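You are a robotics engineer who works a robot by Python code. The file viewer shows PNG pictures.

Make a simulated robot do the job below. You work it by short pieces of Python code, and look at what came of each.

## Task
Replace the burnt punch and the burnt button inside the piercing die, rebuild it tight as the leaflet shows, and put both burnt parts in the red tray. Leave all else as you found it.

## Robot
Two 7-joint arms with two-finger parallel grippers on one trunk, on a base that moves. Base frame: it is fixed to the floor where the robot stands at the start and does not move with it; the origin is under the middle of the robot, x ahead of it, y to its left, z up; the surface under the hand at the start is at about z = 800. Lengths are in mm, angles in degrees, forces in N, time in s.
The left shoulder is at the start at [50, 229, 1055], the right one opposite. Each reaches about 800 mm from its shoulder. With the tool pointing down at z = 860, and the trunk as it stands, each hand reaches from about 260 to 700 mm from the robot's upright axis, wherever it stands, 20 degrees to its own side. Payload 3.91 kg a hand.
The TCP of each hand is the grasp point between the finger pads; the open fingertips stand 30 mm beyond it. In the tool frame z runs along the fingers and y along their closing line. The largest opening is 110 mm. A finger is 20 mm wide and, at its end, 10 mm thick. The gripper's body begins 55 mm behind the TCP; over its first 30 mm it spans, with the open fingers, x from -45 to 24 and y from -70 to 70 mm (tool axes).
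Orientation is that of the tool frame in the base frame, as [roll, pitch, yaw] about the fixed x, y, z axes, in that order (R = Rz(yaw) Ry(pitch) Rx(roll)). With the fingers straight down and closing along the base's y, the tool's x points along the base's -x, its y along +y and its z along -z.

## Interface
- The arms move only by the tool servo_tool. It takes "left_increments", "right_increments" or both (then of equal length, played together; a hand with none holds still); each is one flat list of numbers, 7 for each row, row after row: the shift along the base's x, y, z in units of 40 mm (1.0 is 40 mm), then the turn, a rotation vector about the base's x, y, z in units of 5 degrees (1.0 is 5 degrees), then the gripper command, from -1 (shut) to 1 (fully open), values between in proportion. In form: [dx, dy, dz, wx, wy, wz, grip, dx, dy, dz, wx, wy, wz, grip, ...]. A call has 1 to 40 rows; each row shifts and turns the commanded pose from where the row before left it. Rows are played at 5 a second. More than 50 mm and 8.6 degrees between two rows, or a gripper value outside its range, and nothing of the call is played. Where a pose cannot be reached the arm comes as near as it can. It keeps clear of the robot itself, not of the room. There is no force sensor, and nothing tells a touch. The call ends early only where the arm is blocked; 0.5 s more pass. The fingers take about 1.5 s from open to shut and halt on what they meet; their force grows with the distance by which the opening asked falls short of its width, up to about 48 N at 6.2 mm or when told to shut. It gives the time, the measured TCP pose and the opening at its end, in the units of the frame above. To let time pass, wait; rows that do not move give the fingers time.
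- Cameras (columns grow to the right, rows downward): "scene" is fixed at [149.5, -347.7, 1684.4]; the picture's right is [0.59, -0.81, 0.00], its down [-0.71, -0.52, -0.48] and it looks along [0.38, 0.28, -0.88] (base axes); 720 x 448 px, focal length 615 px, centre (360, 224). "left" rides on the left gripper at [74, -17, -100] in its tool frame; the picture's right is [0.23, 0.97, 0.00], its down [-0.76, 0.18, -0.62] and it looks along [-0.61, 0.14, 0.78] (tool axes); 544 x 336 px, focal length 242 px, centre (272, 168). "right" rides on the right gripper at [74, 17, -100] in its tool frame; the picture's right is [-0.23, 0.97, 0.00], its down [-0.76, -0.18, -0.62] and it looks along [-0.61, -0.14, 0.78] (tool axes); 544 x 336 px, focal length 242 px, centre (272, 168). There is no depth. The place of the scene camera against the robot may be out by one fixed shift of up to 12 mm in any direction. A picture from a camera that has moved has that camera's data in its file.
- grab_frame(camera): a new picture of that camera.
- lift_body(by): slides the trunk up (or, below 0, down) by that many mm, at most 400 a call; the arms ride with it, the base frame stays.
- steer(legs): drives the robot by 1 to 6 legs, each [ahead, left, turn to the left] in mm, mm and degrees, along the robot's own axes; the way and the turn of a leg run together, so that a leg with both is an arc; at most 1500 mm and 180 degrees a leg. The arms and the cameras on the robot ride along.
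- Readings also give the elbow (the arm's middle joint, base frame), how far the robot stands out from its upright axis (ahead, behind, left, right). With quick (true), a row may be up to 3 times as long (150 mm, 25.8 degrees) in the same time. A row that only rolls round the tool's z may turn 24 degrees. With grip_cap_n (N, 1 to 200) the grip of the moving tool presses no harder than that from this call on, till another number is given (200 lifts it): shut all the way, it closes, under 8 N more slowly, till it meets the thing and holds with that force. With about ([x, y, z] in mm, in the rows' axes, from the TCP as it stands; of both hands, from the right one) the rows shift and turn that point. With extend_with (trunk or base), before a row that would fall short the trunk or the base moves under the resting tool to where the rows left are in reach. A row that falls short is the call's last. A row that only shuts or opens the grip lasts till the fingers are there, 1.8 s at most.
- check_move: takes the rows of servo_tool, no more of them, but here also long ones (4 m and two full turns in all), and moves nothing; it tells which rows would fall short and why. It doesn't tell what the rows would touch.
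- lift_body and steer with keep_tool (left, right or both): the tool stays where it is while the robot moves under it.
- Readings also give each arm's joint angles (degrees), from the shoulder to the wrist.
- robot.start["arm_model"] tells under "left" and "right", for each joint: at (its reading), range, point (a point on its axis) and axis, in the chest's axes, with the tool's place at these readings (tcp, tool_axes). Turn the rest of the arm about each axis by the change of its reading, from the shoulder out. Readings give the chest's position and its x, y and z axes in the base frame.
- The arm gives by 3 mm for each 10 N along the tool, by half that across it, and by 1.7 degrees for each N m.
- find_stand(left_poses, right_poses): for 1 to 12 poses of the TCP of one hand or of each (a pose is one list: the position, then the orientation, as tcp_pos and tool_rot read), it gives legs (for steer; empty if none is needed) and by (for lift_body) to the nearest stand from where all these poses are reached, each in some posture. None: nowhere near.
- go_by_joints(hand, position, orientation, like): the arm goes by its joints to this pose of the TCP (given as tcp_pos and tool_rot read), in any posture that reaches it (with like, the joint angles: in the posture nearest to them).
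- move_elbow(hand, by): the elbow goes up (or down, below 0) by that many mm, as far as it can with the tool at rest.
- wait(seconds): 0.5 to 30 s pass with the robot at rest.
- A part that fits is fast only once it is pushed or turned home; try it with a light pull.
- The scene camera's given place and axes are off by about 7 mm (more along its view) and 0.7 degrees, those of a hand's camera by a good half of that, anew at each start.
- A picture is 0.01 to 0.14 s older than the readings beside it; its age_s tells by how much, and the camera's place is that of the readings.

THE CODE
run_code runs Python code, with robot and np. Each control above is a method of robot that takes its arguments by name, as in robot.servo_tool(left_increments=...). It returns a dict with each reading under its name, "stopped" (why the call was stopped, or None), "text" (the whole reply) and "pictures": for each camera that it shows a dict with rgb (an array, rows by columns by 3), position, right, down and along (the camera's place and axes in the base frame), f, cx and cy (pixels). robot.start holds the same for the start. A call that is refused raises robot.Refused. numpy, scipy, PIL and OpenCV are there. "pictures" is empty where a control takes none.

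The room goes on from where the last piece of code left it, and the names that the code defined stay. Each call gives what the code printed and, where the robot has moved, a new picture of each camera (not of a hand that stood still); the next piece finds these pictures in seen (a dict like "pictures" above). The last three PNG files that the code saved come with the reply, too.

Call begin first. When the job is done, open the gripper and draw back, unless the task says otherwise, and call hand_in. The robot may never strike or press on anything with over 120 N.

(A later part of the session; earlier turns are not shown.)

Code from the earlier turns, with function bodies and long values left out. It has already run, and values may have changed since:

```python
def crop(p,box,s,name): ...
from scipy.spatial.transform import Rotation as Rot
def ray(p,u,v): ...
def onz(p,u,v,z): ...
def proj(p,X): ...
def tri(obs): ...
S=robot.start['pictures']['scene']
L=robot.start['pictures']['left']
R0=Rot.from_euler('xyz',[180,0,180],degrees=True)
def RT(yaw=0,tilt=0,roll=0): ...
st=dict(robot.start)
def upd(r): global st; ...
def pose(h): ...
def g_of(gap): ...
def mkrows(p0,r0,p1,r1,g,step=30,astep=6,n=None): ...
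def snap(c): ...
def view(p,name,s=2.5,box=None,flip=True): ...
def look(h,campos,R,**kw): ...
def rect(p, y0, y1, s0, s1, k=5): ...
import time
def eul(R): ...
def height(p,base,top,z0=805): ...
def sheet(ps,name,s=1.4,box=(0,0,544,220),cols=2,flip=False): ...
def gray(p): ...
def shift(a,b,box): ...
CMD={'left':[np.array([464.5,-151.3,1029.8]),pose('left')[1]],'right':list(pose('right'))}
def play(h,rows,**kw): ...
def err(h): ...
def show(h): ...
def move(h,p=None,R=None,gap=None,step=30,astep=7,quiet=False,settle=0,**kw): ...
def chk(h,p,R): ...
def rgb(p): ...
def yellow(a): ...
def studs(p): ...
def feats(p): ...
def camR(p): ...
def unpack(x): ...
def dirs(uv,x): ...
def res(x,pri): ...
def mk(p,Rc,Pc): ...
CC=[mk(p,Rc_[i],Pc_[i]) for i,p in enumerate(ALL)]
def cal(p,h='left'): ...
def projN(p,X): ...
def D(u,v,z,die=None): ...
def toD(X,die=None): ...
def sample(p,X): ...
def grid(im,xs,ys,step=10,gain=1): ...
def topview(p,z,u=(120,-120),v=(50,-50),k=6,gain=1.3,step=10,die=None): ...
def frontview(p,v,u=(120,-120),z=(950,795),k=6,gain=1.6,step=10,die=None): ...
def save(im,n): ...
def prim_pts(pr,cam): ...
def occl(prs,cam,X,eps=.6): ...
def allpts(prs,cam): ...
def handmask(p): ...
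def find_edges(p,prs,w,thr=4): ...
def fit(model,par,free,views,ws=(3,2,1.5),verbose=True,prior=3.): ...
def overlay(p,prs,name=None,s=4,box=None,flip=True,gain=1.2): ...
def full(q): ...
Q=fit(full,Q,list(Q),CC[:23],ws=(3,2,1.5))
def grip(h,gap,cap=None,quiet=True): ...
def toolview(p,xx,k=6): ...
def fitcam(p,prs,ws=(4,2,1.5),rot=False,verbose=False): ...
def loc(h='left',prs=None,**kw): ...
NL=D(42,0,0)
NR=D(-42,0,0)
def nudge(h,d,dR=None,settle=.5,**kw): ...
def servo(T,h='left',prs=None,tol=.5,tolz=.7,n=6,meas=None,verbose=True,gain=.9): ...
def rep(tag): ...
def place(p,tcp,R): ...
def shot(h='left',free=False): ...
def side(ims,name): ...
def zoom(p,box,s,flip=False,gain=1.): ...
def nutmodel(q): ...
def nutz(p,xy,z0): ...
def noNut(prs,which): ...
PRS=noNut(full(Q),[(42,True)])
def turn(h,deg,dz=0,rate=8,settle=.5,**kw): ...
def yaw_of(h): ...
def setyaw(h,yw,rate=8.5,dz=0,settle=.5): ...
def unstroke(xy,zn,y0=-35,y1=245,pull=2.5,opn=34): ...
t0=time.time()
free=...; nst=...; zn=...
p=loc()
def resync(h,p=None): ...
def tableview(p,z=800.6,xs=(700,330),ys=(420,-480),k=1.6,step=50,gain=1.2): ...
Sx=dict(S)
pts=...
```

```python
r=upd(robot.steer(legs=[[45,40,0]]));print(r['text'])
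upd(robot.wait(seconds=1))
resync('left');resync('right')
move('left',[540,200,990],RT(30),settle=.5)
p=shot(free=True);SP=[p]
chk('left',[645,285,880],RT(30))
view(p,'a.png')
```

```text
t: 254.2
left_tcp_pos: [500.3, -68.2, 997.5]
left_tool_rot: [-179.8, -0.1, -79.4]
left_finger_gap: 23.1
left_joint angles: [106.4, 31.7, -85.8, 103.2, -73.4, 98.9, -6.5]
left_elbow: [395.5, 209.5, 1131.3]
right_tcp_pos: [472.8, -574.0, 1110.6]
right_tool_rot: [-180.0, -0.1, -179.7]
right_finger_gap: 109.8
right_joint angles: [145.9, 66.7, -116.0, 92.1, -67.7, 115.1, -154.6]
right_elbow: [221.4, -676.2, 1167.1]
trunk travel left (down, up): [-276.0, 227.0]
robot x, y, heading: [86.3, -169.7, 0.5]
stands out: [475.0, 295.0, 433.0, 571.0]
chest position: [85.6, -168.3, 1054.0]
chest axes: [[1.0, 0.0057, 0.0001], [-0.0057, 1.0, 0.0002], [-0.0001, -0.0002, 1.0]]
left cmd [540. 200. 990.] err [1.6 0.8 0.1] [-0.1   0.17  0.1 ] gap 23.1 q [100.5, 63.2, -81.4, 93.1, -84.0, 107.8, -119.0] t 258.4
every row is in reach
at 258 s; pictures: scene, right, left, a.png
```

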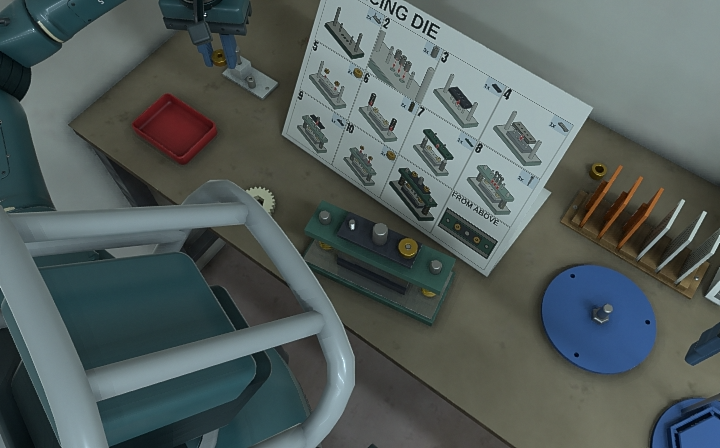

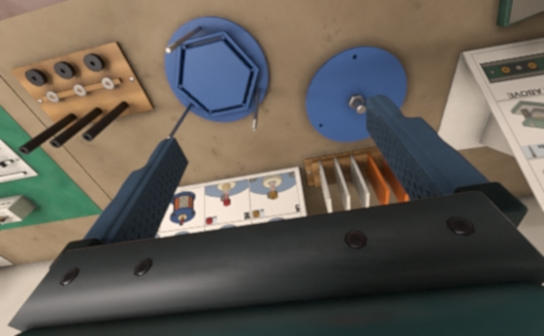

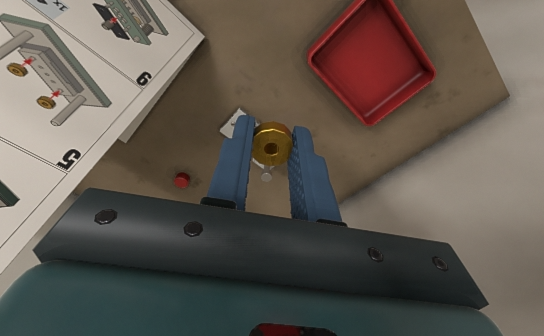

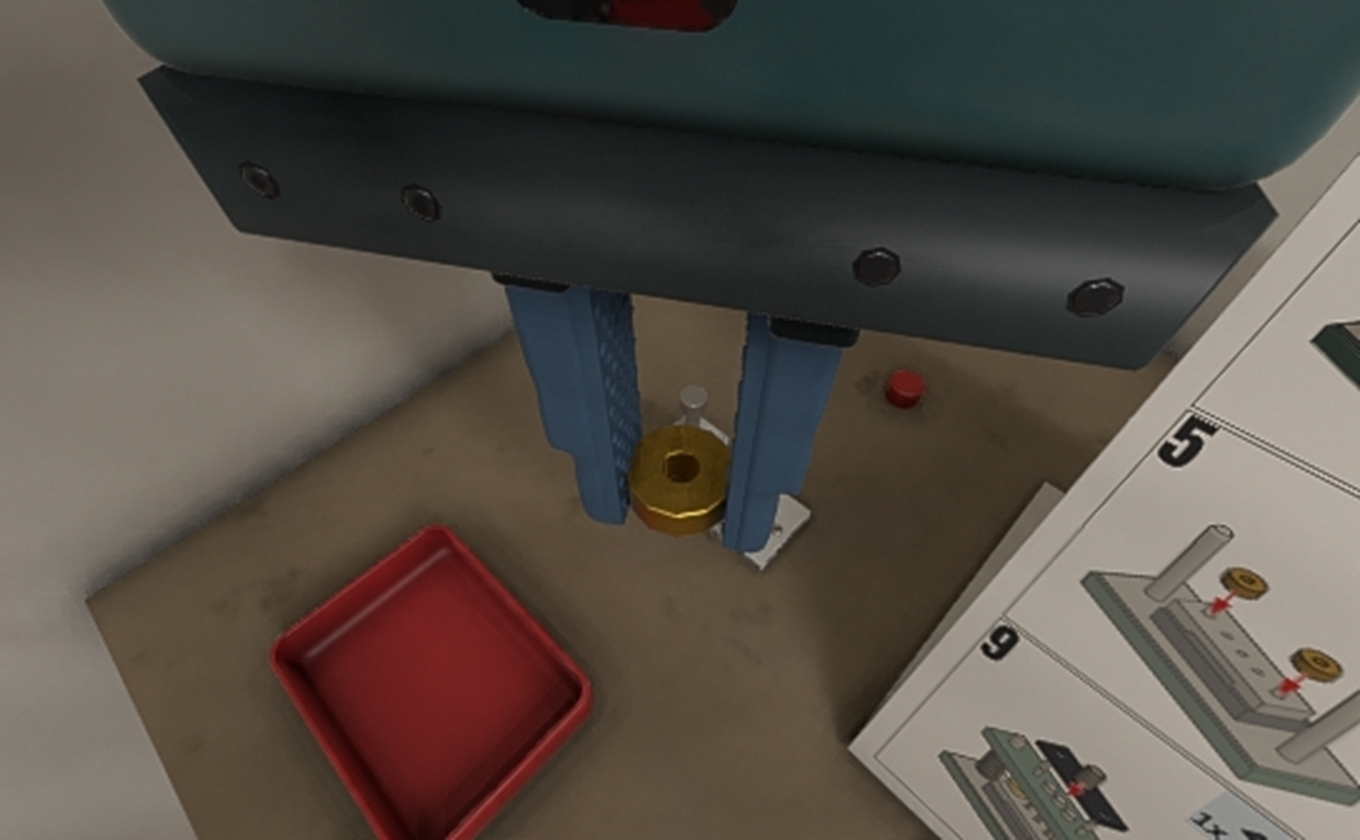

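```python
print(onz(p,509,96,800.6),onz(p,345,200,800.6),st['left_elbow'])
move('left',[560,250,900],RT(30),settle=.5);print(st['left_elbow'],st['stands out'])
SP.append(shot(free=True))
move('left',[560,250,838],RT(30),step=15,settle=.5);print(st['left_elbow'],st['stands out'])
SP.append(shot(free=True));print(SP[-1]['tcp'])
```

```text
[367.06 441.76 800.6 ] [618.06 443.96 800.6 ] [287.9, 330.1, 1086.7]
left cmd [560. 250. 900.] err [ 2.7 -2.4 -0.1] [-0.1   0.17  0.1 ] gap 23.1 q [90.1, 66.2, -84.7, 87.5, -90.2, 95.4, -128.9] t 260.1
[275.5, 336.5, 1062.5] [527.0, 295.0, 563.0, 572.0]
left cmd [560. 250. 838.] err [ 0.6 -0.1  0. ] [-0.1   0.17  0.1 ] gap 23.1 q [83.1, 66.4, -86.6, 87.6, -92.6, 87.1, -129.1] t 261.9
[275.4, 339.1, 1044.6] [526.0, 295.0, 563.0, 572.0]
[560.49 249.89 837.87]
at 262 s; pictures: scene, left
```

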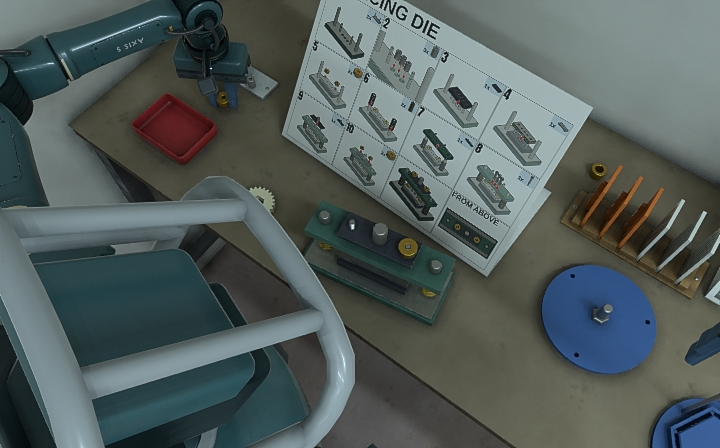

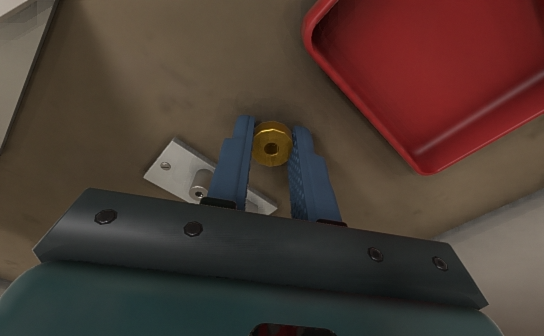

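```python
move('left',[560,250,831.2],step=3,settle=.5)
pa=shot(free=True);print(pa['tcp'])
grip('left',36);upd(robot.wait(seconds=.5))
pb=shot(free=True)
nudge('left',[0,0,60],step=15)
pc=shot(free=True)
q=fit(nutmodel,dict(x=560,y=250,z=815),['x','y','z'],[pb,pc],ws=(4,2,1.5))
SPOT={'T1':np.array([q['x'],q['y'],q['z']])}
side([zoom(p,(220,40,325,190),5,True) for p in(pa,pb,pc)],'a.png')
```

```text
left cmd [560.  250.  831.2] err [-0.1 -0.9 -0.4] [-0.1   0.17  0.1 ] gap 23.1 q [82.3, 66.4, -86.9, 87.7, -92.9, 86.0, -129.0] t 263.3
[560.4  249.45 830.64]
{'x': 558.94, 'y': 248.36, 'z': 815.82} n 51 med 0.32
at 266 s; pictures: scene, left, a.png
```

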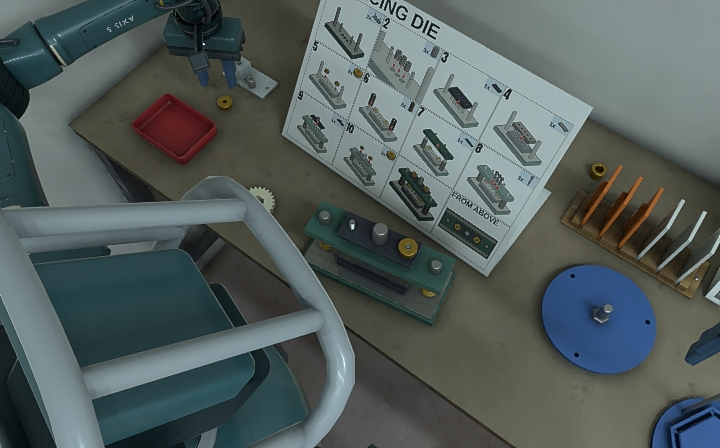

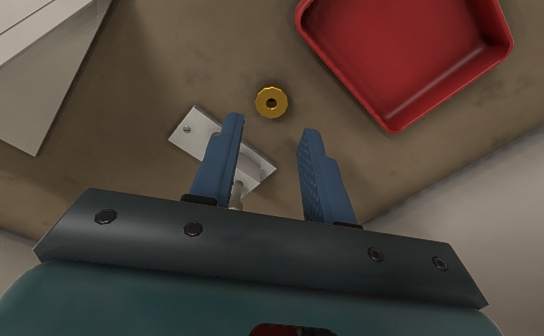

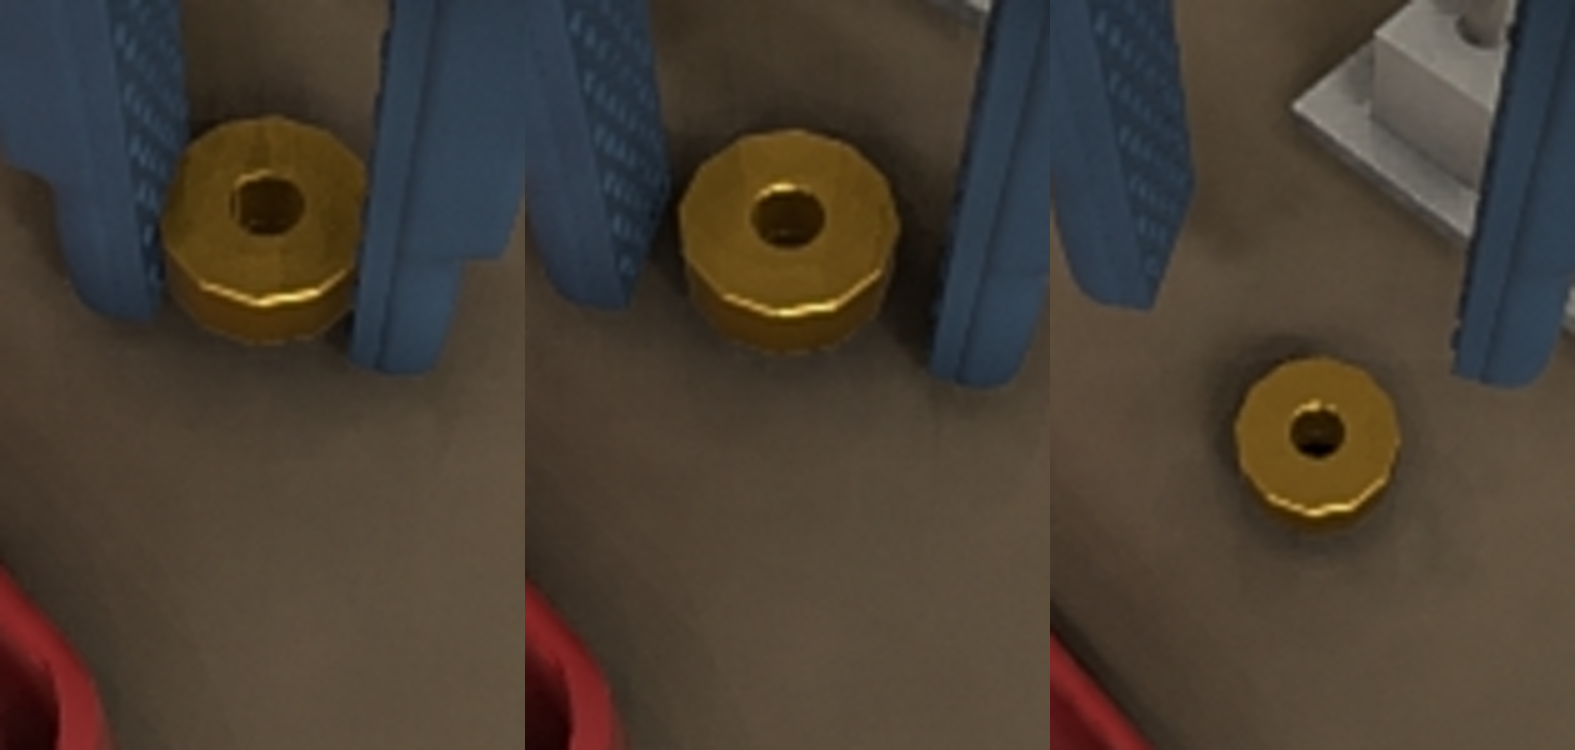

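```python
grip('left',80)
SP=[]
for p,R in [([590,250,930],RT(30)),([625,255,935],RT(30)),([625,255,935],RT(80)),([590,255,930],RT(20,20))]:
    move('left',p,R,settle=.5,quiet=True);SP.append(shot(free=True));print(st['stands out'])
sheet(SP,'a.png',3,(150,20,400,200),flip=True)
move('left',[540,200,1000],RT(30),quiet=True)
grip('left',36)
move('left',[NR[0],NR[1],990],RT(10),settle=.5)
p=loc(verbose=True);print(p['tcp']-CMD['left'][0]);overlay(p,PRS,'b.png')
```

```text
[555.0, 295.0, 549.0, 572.0]
[591.0, 295.0, 528.0, 572.0]
[602.0, 295.0, 528.0, 573.0]
[542.0, 295.0, 576.0, 573.0]
left cmd [ 470.87 -191.74  990.  ] err [1.23 0.24 1.2 ] [ 0.02 -0.1  -0.2 ] gap 36.4 q [103.3, 10.9, -82.0, 95.5, -75.9, 99.0, -83.8] t 280.9
fitcam [-0.44 -0.38  0.07 -0.   -0.18 -0.01] (479, 0.26)
[0.5  0.13 1.02]
at 281 s; pictures: scene, left, a.png, b.png
```

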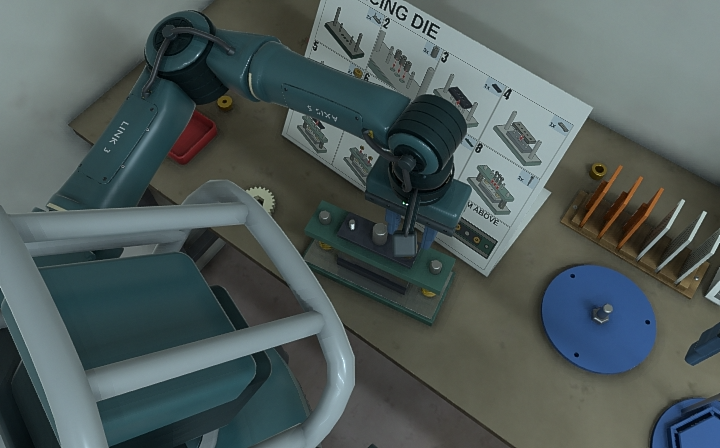

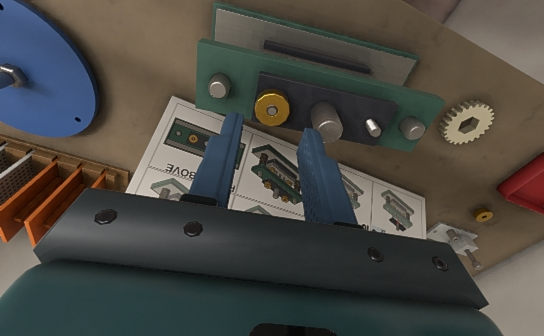

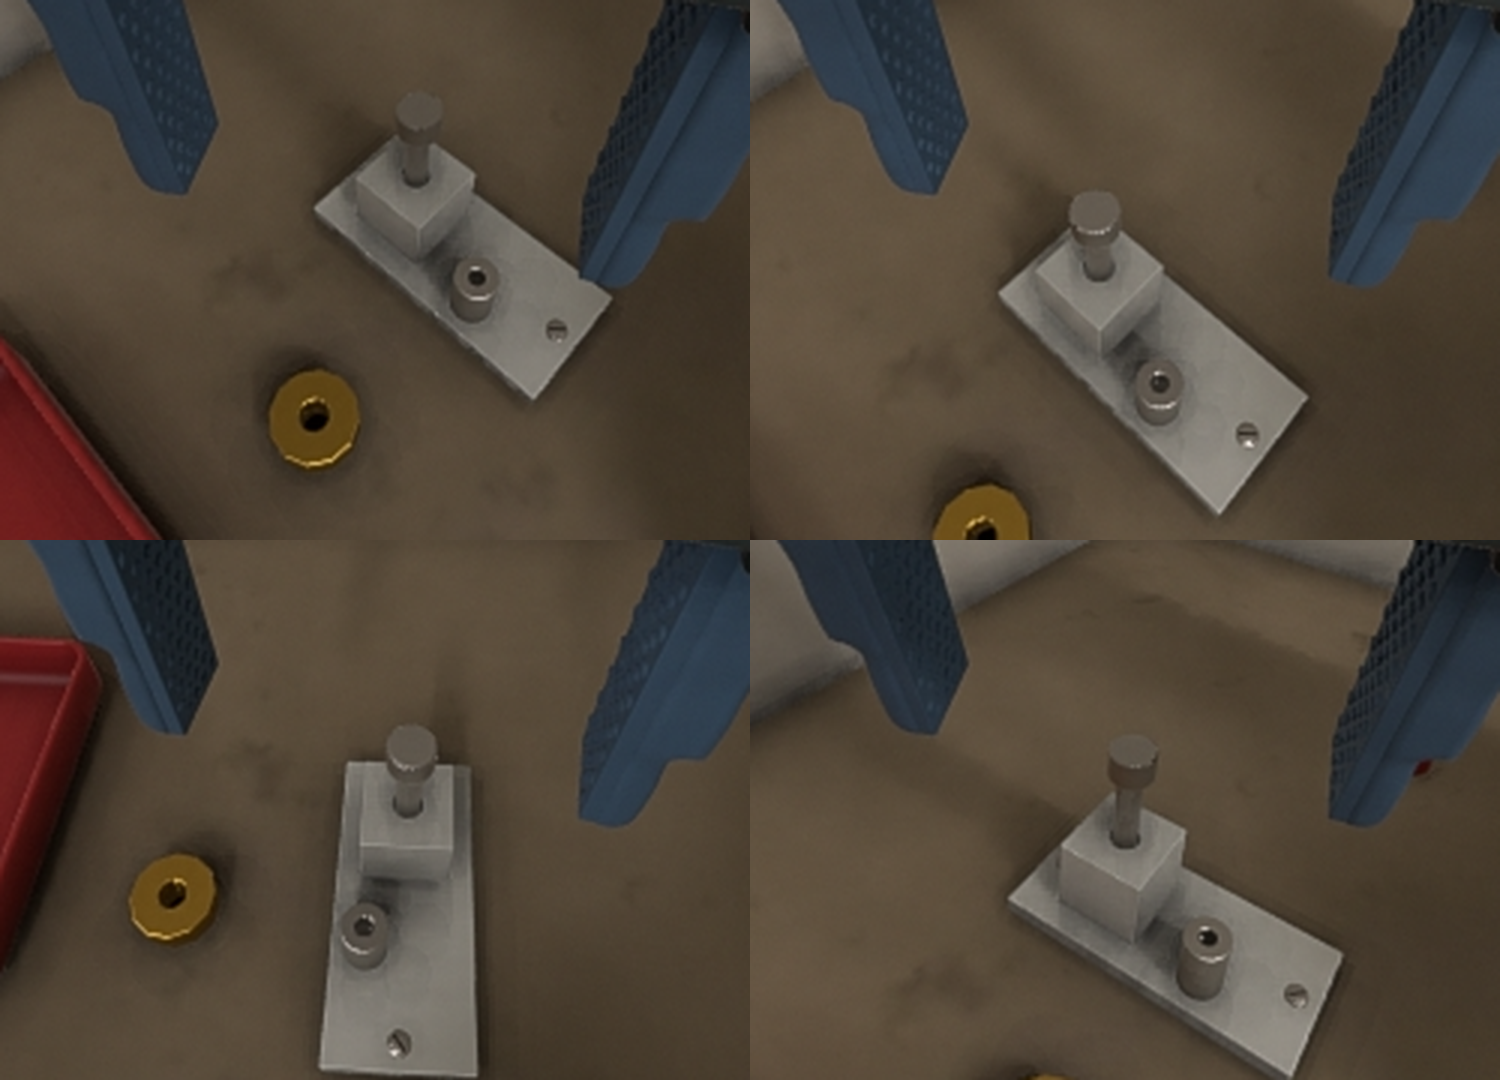

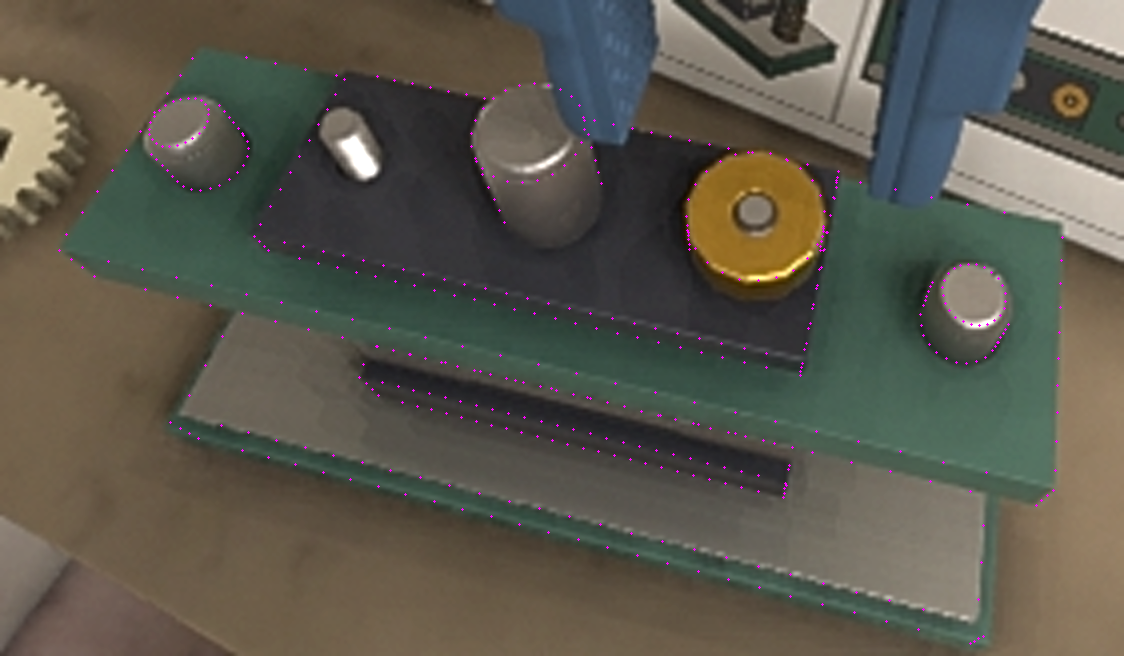

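```python
PRS=noNut(full(Q),[(42,True),(-42,True)])
def center(T,R,h='left',tol=.7,tolz=1.,n=3,prs=None,verbose=False):
    # free air: resync the commanded pose by the camera, then go to T
    for i in range(n+1):
        p=loc(h,prs);e=np.array(T)-p['tcp'];a=(R*p['R'].inv()).as_rotvec(degrees=True)
        if verbose: print('  e',e,a,p['nfit'])
        if (np.hypot(*e[:2])<tol and abs(e[2])<tolz and np.linalg.norm(a)<.45) or i==n: break
        if np.linalg.norm(e)>8: raise RuntimeError('large error %s'%e)
        nudge(h,e*(.9 if i==0 else .7),Rot.from_rotvec(a*.8,degrees=True) if np.linalg.norm(a)>.3 else None)
    CMD[h][0]=p['tcp'].copy();CMD[h][1]=p['R']
    return p
def unstroke(xy,zn,y0=-35,y1=245,pull=2.5,opn=34,test=True,hold=18.):
    setyaw('left',y0)
    p=center([xy[0],xy[1],zn+hold],RT(y0));z0=nutz(p,xy,zn);e0=p['tcp']-xy
    g=grip('left',0)
    setyaw('left',y1,8,dz=1.25*(y1-y0)/360)
    p=loc();z1=nutz(p,xy,z0+1);free=False;txt='';p2=p
    if test:
        nudge('left',[0,0,pull]);p2=loc();z2=nutz(p2,xy,z1+1);free=z2-z1>1.4 and p2['tcp'][2]-p['tcp'][2]>1.2
        txt='pull %.2f tcp %.2f'%(z2-z1,p2['tcp'][2]-p['tcp'][2])
    print('start',e0,'gap',g,'nut',round(z0,2),round(z1,2),'end',p['tcp']-xy,txt,p2['nfit'])
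    if not free: grip('left',opn)
    return free,z0+1.25*(y1-y0)/360,p2
move('left',[NR[0],NR[1],962],RT(-35),settle=.5);center([NR[0],NR[1],962],RT(-35))
nudge('left',[0,0,-17],step=10)
zn=926.9
for k in range(3):
    free,zn,p=unstroke(NR,zn,test=False)
```

```text
left cmd [ 470.87 -191.74  962.  ] err [ 0.63 -1.16 -0.6 ] [-0.02  0.14  0.  ] gap 36.4 q [97.9, 11.0, -81.1, 97.5, -80.8, 99.1, -127.5] t 283.3
start [  0.46   0.35 944.13] gap 24.6 nut 926.54 927.15 end [ -0.    -0.76 945.54]  (193, 0.3)
start [  0.21  -0.01 945.54] gap 23.1 nut 927.44 928.45 end [  0.15  -0.45 945.82]  (190, 0.32)
start [ -0.08   0.26 946.6 ] gap 24.1 nut 928.69 929.5 end [ -0.1   -0.97 946.76]  (194, 0.32)
at 332 s; pictures: scene, left
```

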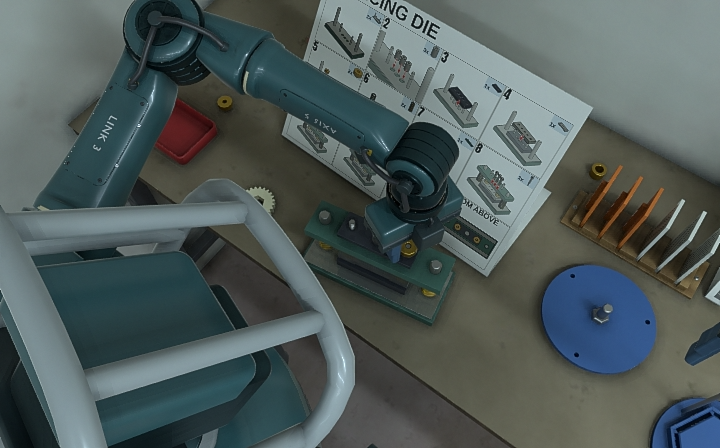

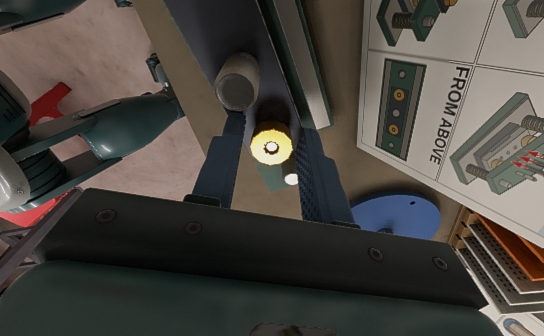

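```python
for k in range(3,8):
    free,zn,p=unstroke(NR,zn,test=k>=4,hold=18.5)
    if free: break
print(free,k+1)
if free:
    nudge('left',[0,0,4],step=2);p=loc();print(p['tcp']-NR,p['nfit'])
    nudge('left',[0,0,12],step=3);p=loc();print(p['tcp']-NR,p['nfit']);resync('left',p)
overlay(p,PRS,'a.png')
```

```text
start [ -0.07   0.   948.04] gap 24.0 nut 929.56 930.61 end [ -0.01  -0.85 949.39]  (196, 0.32)
start [  0.42   0.03 948.46] gap 24.0 nut 930.38 931.11 end [  0.07  -0.24 949.47] pull -0.04 tcp -0.07 (201, 0.31)
start [  0.42  -0.18 949.49] gap 24.2 nut 931.31 931.48 end [  0.51  -0.61 950.68] pull 0.88 tcp 1.34 (198, 0.31)
start [ -0.01   0.12 950.62] gap 24.7 nut 931.88 931.85 end [  0.15  -0.4  950.97] pull 1.58 tcp 1.45 (195, 0.32)
True 7
[  0.18  -0.42 956.6 ] (198, 0.27)
[  0.22  -0.32 969.45] (195, 0.32)
at 408 s; pictures: scene, left, a.png
```

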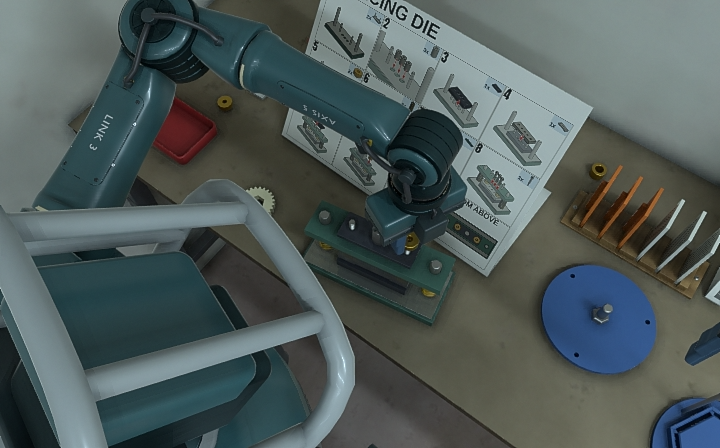

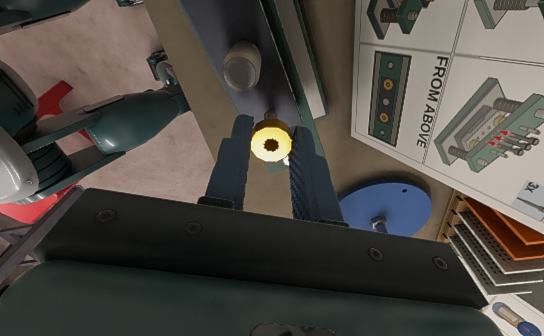

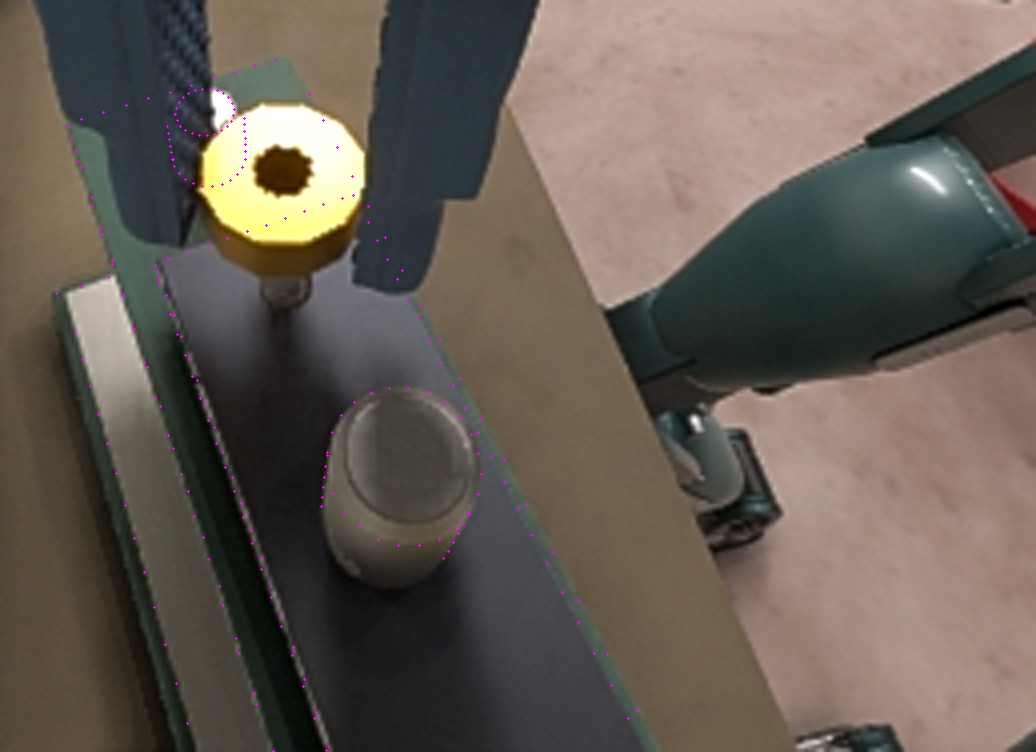

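```python
def putnut(name,xy,R,zt=831.2):
    move('left',[xy[0],xy[1],900],R,settle=.5,quiet=True)
    move('left',[xy[0],xy[1],838],R,step=15,settle=.5,quiet=True)
    p=shot();print('hover',p['tcp'])
    nudge('left',[0,0,zt-(p['tcp'][2]*.7+838*.3)],step=3);pa=shot();print('down',pa['tcp'])
    grip('left',36);upd(robot.wait(seconds=.5));pb=shot()
    nudge('left',[0,0,60],step=15);pc=shot()
    q=fit(nutmodel,dict(x=xy[0],y=xy[1],z=815.5),['x','y'],[pb,pc],ws=(4,2,1.5))
    SPOT[name]=np.array([q['x'],q['y'],q['z']])
    side([zoom(p,(220,40,325,190),5,True) for p in(pa,pb,pc)],'a.png')
nudge('left',[0,0,30],step=10,settle=0);setyaw('left',100,settle=0)
move('left',[500,50,1000],RT(60),quiet=True);move('left',[565,203,980],RT(30),quiet=True)
putnut('T2',(565,203),RT(30))
```

```text
hover [564.35 204.24 838.04]
down [564.89 203.56 832.22]
{'x': 565.2, 'y': 202.62} n 50 med 0.38
at 424 s; pictures: scene, left, a.png
```

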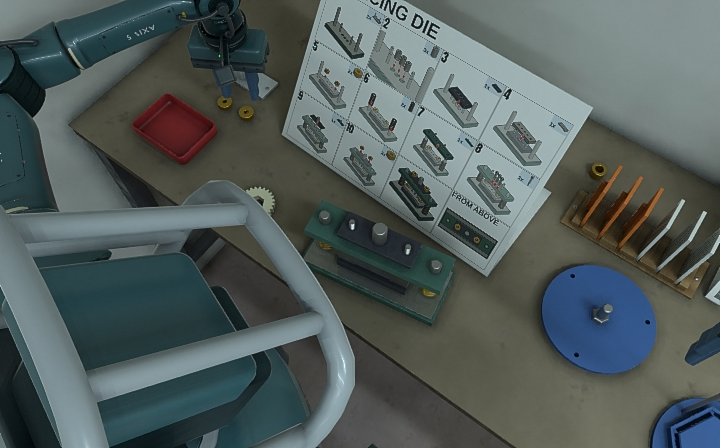

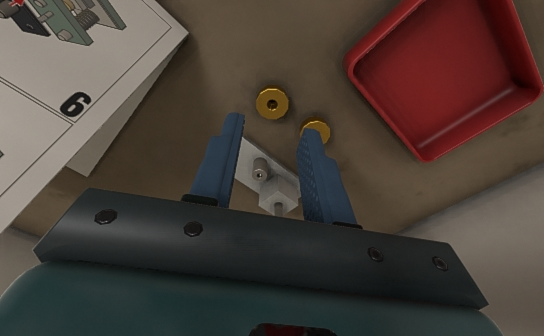

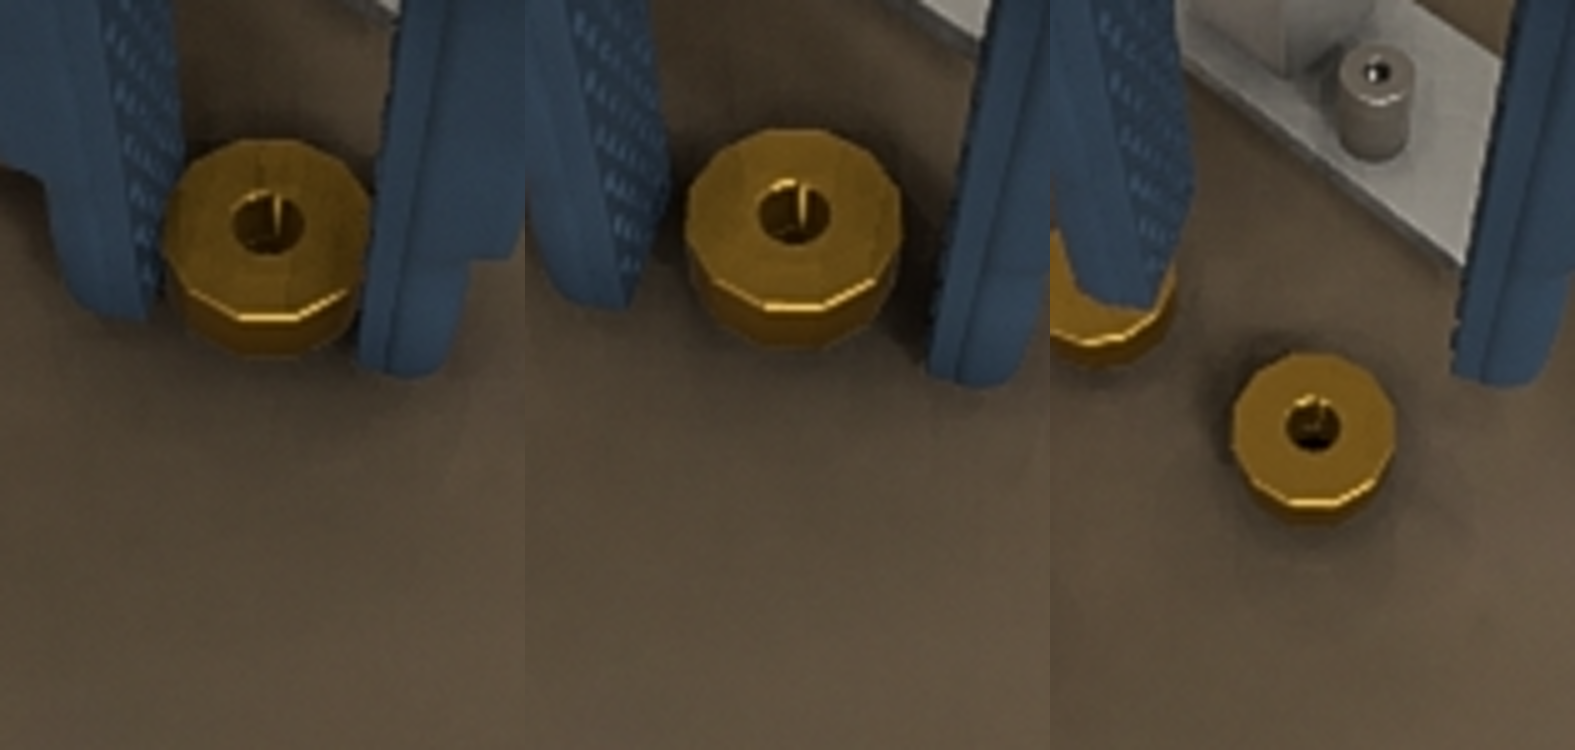

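```python
move('left',[540,180,1000],RT(50),quiet=True)
grip('left',34)
C0=D(0,0,0)
move('left',[C0[0],C0[1],985],RT(100),settle=.5)
p=center([C0[0],C0[1],985],RT(100),verbose=True);BK0=p
nudge('left',[0,0,-39],step=10)
p=center([C0[0],C0[1],946],RT(100),tol=.5,verbose=True);BK1=p
side([overlay(BK0,PRS),overlay(p,PRS)],'a.png')
```

```text
left cmd [ 463.61 -150.37  985.  ] err [-1.31 -0.23 -1.3 ] [ 0.33 -0.15 -0.1 ] gap 33.8 q [104.7, 18.7, -83.8, 103.4, -73.9, 97.5, 5.9] t 429.8
  e [ 0.93  0.27 -0.08] [-0.31  0.12  0.15] (196, 0.2)
  e [ 0.2  -0.48 -0.06] [-0.23  0.12 -0.34] (201, 0.26)
  e [-0.37  0.55 -0.69] [-0.15  0.12 -0.34] (160, 0.26)
  e [ 0.52 -1.27  0.42] [ 0.13  0.12 -0.11] (158, 0.25)
  e [-0.63  0.56 -0.59] [ 0.11  0.1  -0.1 ] (157, 0.22)
  e [-0.19 -0.02  0.14] [ 0.11  0.13 -0.09] (155, 0.28)
at 435 s; pictures: scene, left, a.png
```

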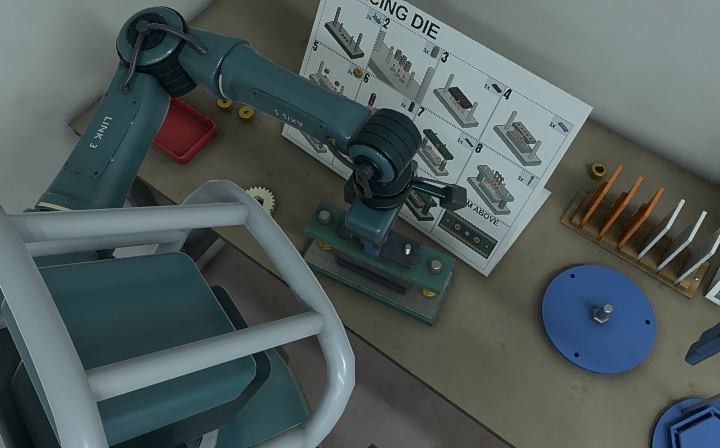

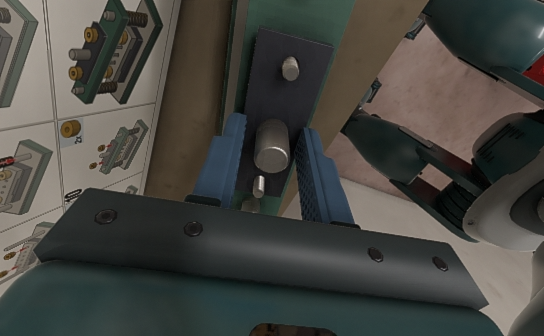

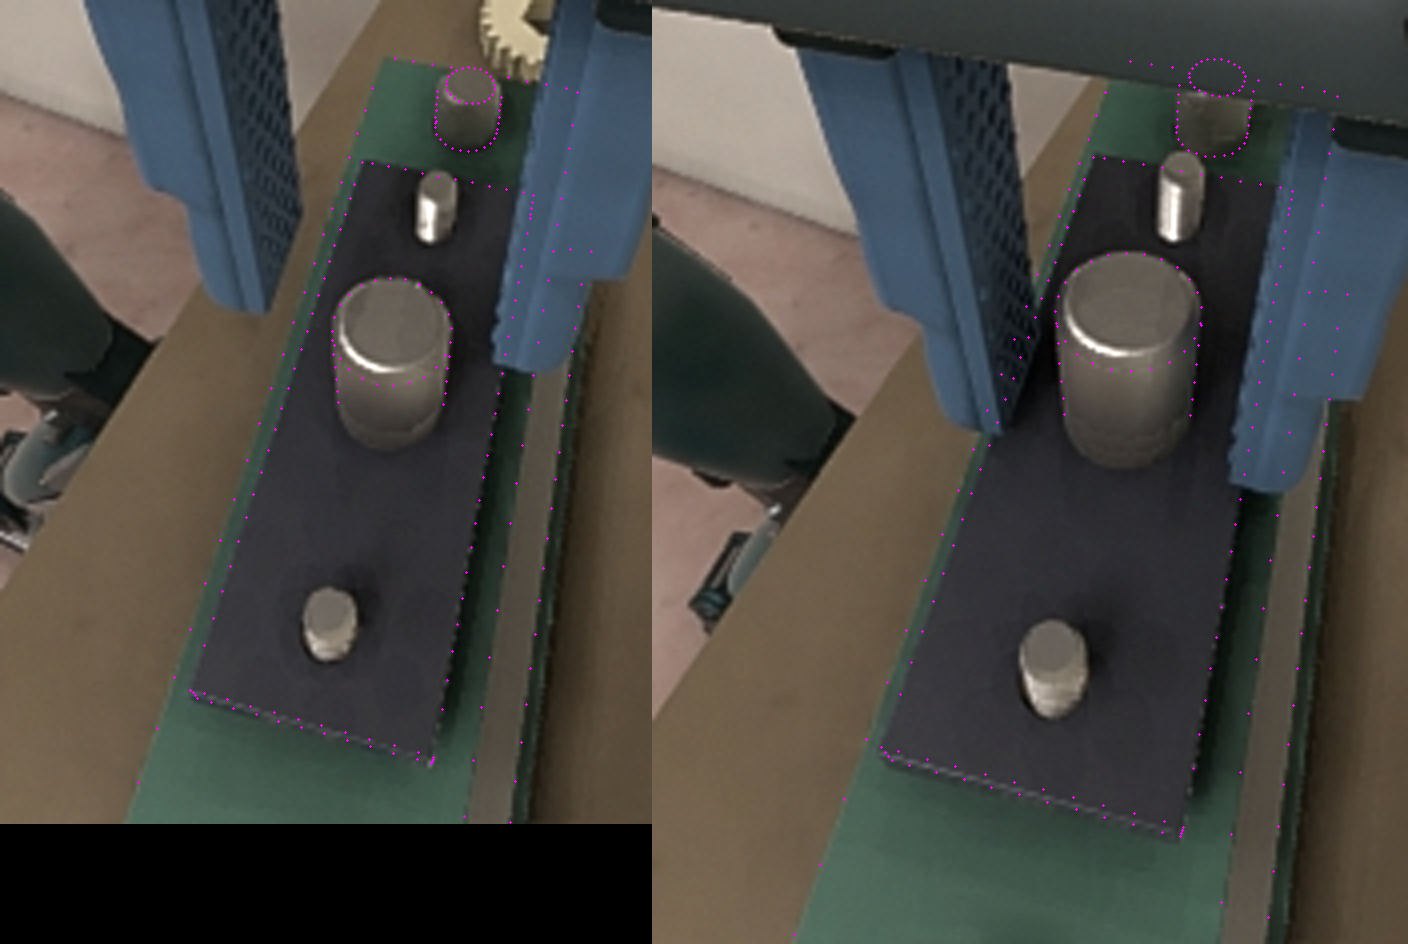

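```python
def parts(q,names):
    fr=(q['x'],q['y'],q['a']);b=lambda l,w,z0,z1,fl:('box',fr,(-l,l,-w,w,z0,z1),fl);P=[]
    if 'base' in names: P+=[b(q['bl'],q['bw'],q['zt'],q['zb']-1,'bs'),b(q['bl']-2,q['bw']-2,q['zb']-1,q['zb'],'t')]
    if 'dieplate' in names: P+=[b(q['dl'],q['dw'],q['zb'],q['zd'],'tbs')]
    if 'stripper' in names: P+=[b(q['dl'],q['sw'],q['zd'],q['zs'],'t')]
    if 'shoe' in names: P+=[b(q['tl'],q['tw'],q['z0'],q['z1'],'tbs')]
    if 'backing' in names: P+=[b(q['kl'],q['kw'],q['z2'],q['z3'],'tbs'),('cyl',fr,(0,0,q['rs'],q['z3'],q['zsh']),'s')]
    for s,k in((1,'L'),(-1,'R')):
        if 'base' in names: P+=[('cyl',fr,(s*85,0,8,q['z1'] if 'shoe' in names else 885,q['zp']),'s'),('cyl',fr,(s*85,0,6.2,q['zp'],q['zp']+2),'t'),('cyl',fr,(s*85,0,13,q['zb'],q['z0']),'')]
        if 'tnut'+k in names: P+=[('cyl',fr,(s*42,0,q['rn'],q['z3']+2,q['zn']),'ts')]
        if 'lnut'+k in names: P+=[('cyl',fr,(s*42,0,q['rn'],q['zs']+2,q['zn2']),'ts')]
    return P
print(grip('left',0));upd(robot.wait(seconds=.5))
BKL=[loc()];print(BKL[0]['tcp']-C0)
for dz in (4,8,12,20):
    nudge('left',[0,0,dz],step=2);BKL.append(shot());print(BKL[-1]['tcp']-C0,err('left'))
side([zoom(p,(210,0,360,215),2.2,True,1.3) for p in BKL],'a.png')
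```

```text
19.4
[ -0.03  -0.11 945.87]
[  1.09   1.06 948.14] (array([ 1.1 ,  1.65, -1.66]), array([0.01, 0.12, 0.11]))
[ -0.47   1.32 956.21] (array([-1.3 ,  1.55, -1.86]), array([0.03, 0.02, 0.01]))
[  0.83   1.7  969.01] (array([ 0.8 ,  1.55, -1.36]), array([0.03, 0.02, 0.01]))
[ -1.85   0.95 988.59] (array([-1.9 ,  1.05, -1.86]), array([0.03, 0.02, 0.01]))
at 445 s; pictures: scene, left, a.png
```

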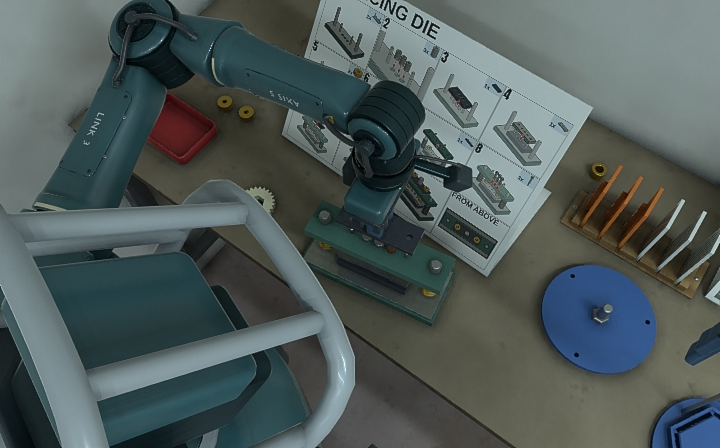

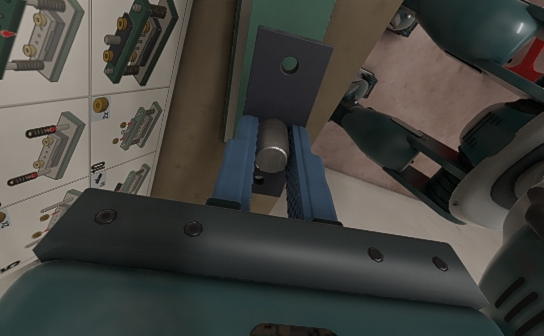

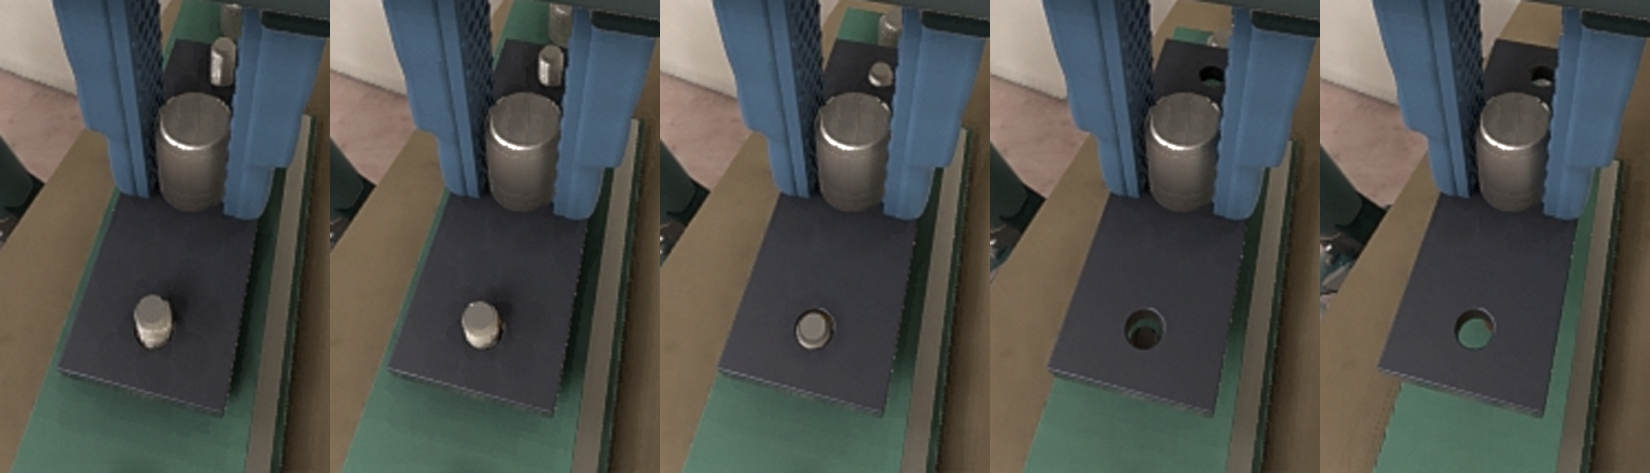

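```python
resync('left')
def ext(): print('left extent y',st['chest position'][1]+st['stands out'][2],'elbow',st['left_elbow'])
move('left',[440,0,1000],RT(95),quiet=True);ext()
move('left',[415,100,960],RT(90),quiet=True);ext()
move('left',[403,165,900],RT(90),settle=.5);ext()
move('left',[403,165,850],RT(90),step=15,settle=.5);ext()
p=shot();print(p['tcp'])
```

```text
left extent y 336.2 elbow [353.2, 276.7, 1115.5]
left extent y 407.2 elbow [255.8, 346.9, 1079.1]
left cmd [403. 165. 900.] err [2.7 1.3 0.2] [-0.   0.3 -0. ] gap 19.4 q [89.4, 84.0, -82.1, 130.1, -85.1, 95.8, -44.0] t 449.1
left extent y 429.4 elbow [186.1, 365.8, 1057.6]
left cmd [403. 165. 850.] err [ 3.3 -0.8  1.7] [ 0.6  0.  -0. ] gap 19.5 q [83.0, 83.6, -86.0, 130.7, -92.8, 88.7, -43.3] t 450.8
left extent y 428.0 elbow [186.6, 367.2, 1052.2]
[406.35 164.26 852.09]
at 451 s; pictures: scene, left
```

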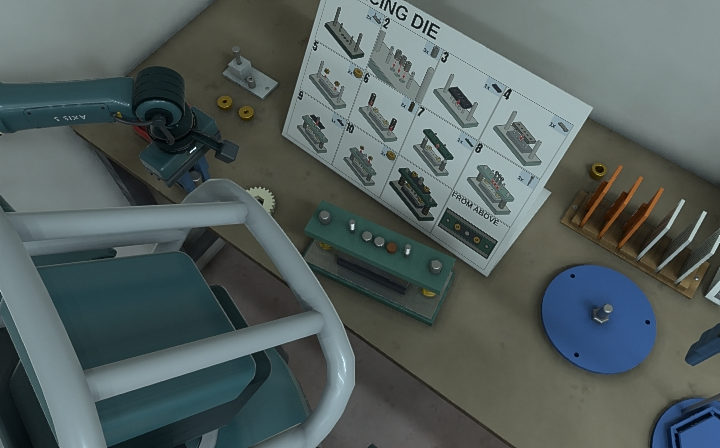

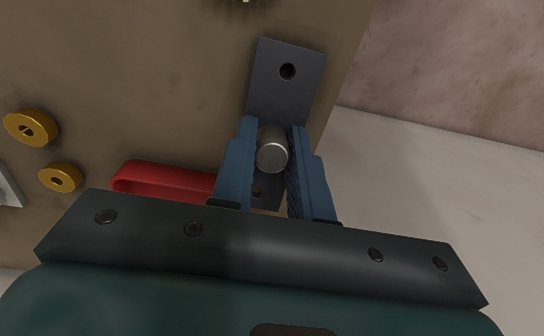

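```python
pa=shot()
nudge('left',[0,0,40],step=10);pb=shot();show('left')
move('left',[410,120,900],RT(90),settle=.5);pc=shot()
S2=snap('scene')
side([zoom(p,(90,0,380,230),2.2,True,1.3) for p in (pa,pb)],'a.png')
save(np.vstack([tableview(cal(L),830,(560,350),(380,20),3,20),tableview(pc,830,(560,350),(380,20),3,20)]),'b.png')
```

```text
left cmd [403. 165. 890.] err [ 2.8  0.1 -0.8] [ 0.   0.2 -0.1] gap 19.5 q [86.7, 83.8, -81.5, 130.3, -86.7, 94.3, -43.8] t 452.4
left cmd [410. 120. 900.] err [1.6 0.5 0.3] [-0.1  0.2 -0.1] gap 19.5 q [88.5, 75.5, -82.0, 131.7, -85.6, 95.2, -34.0] t 453.9
at 454 s; pictures: scene, left, a.png, b.png
```

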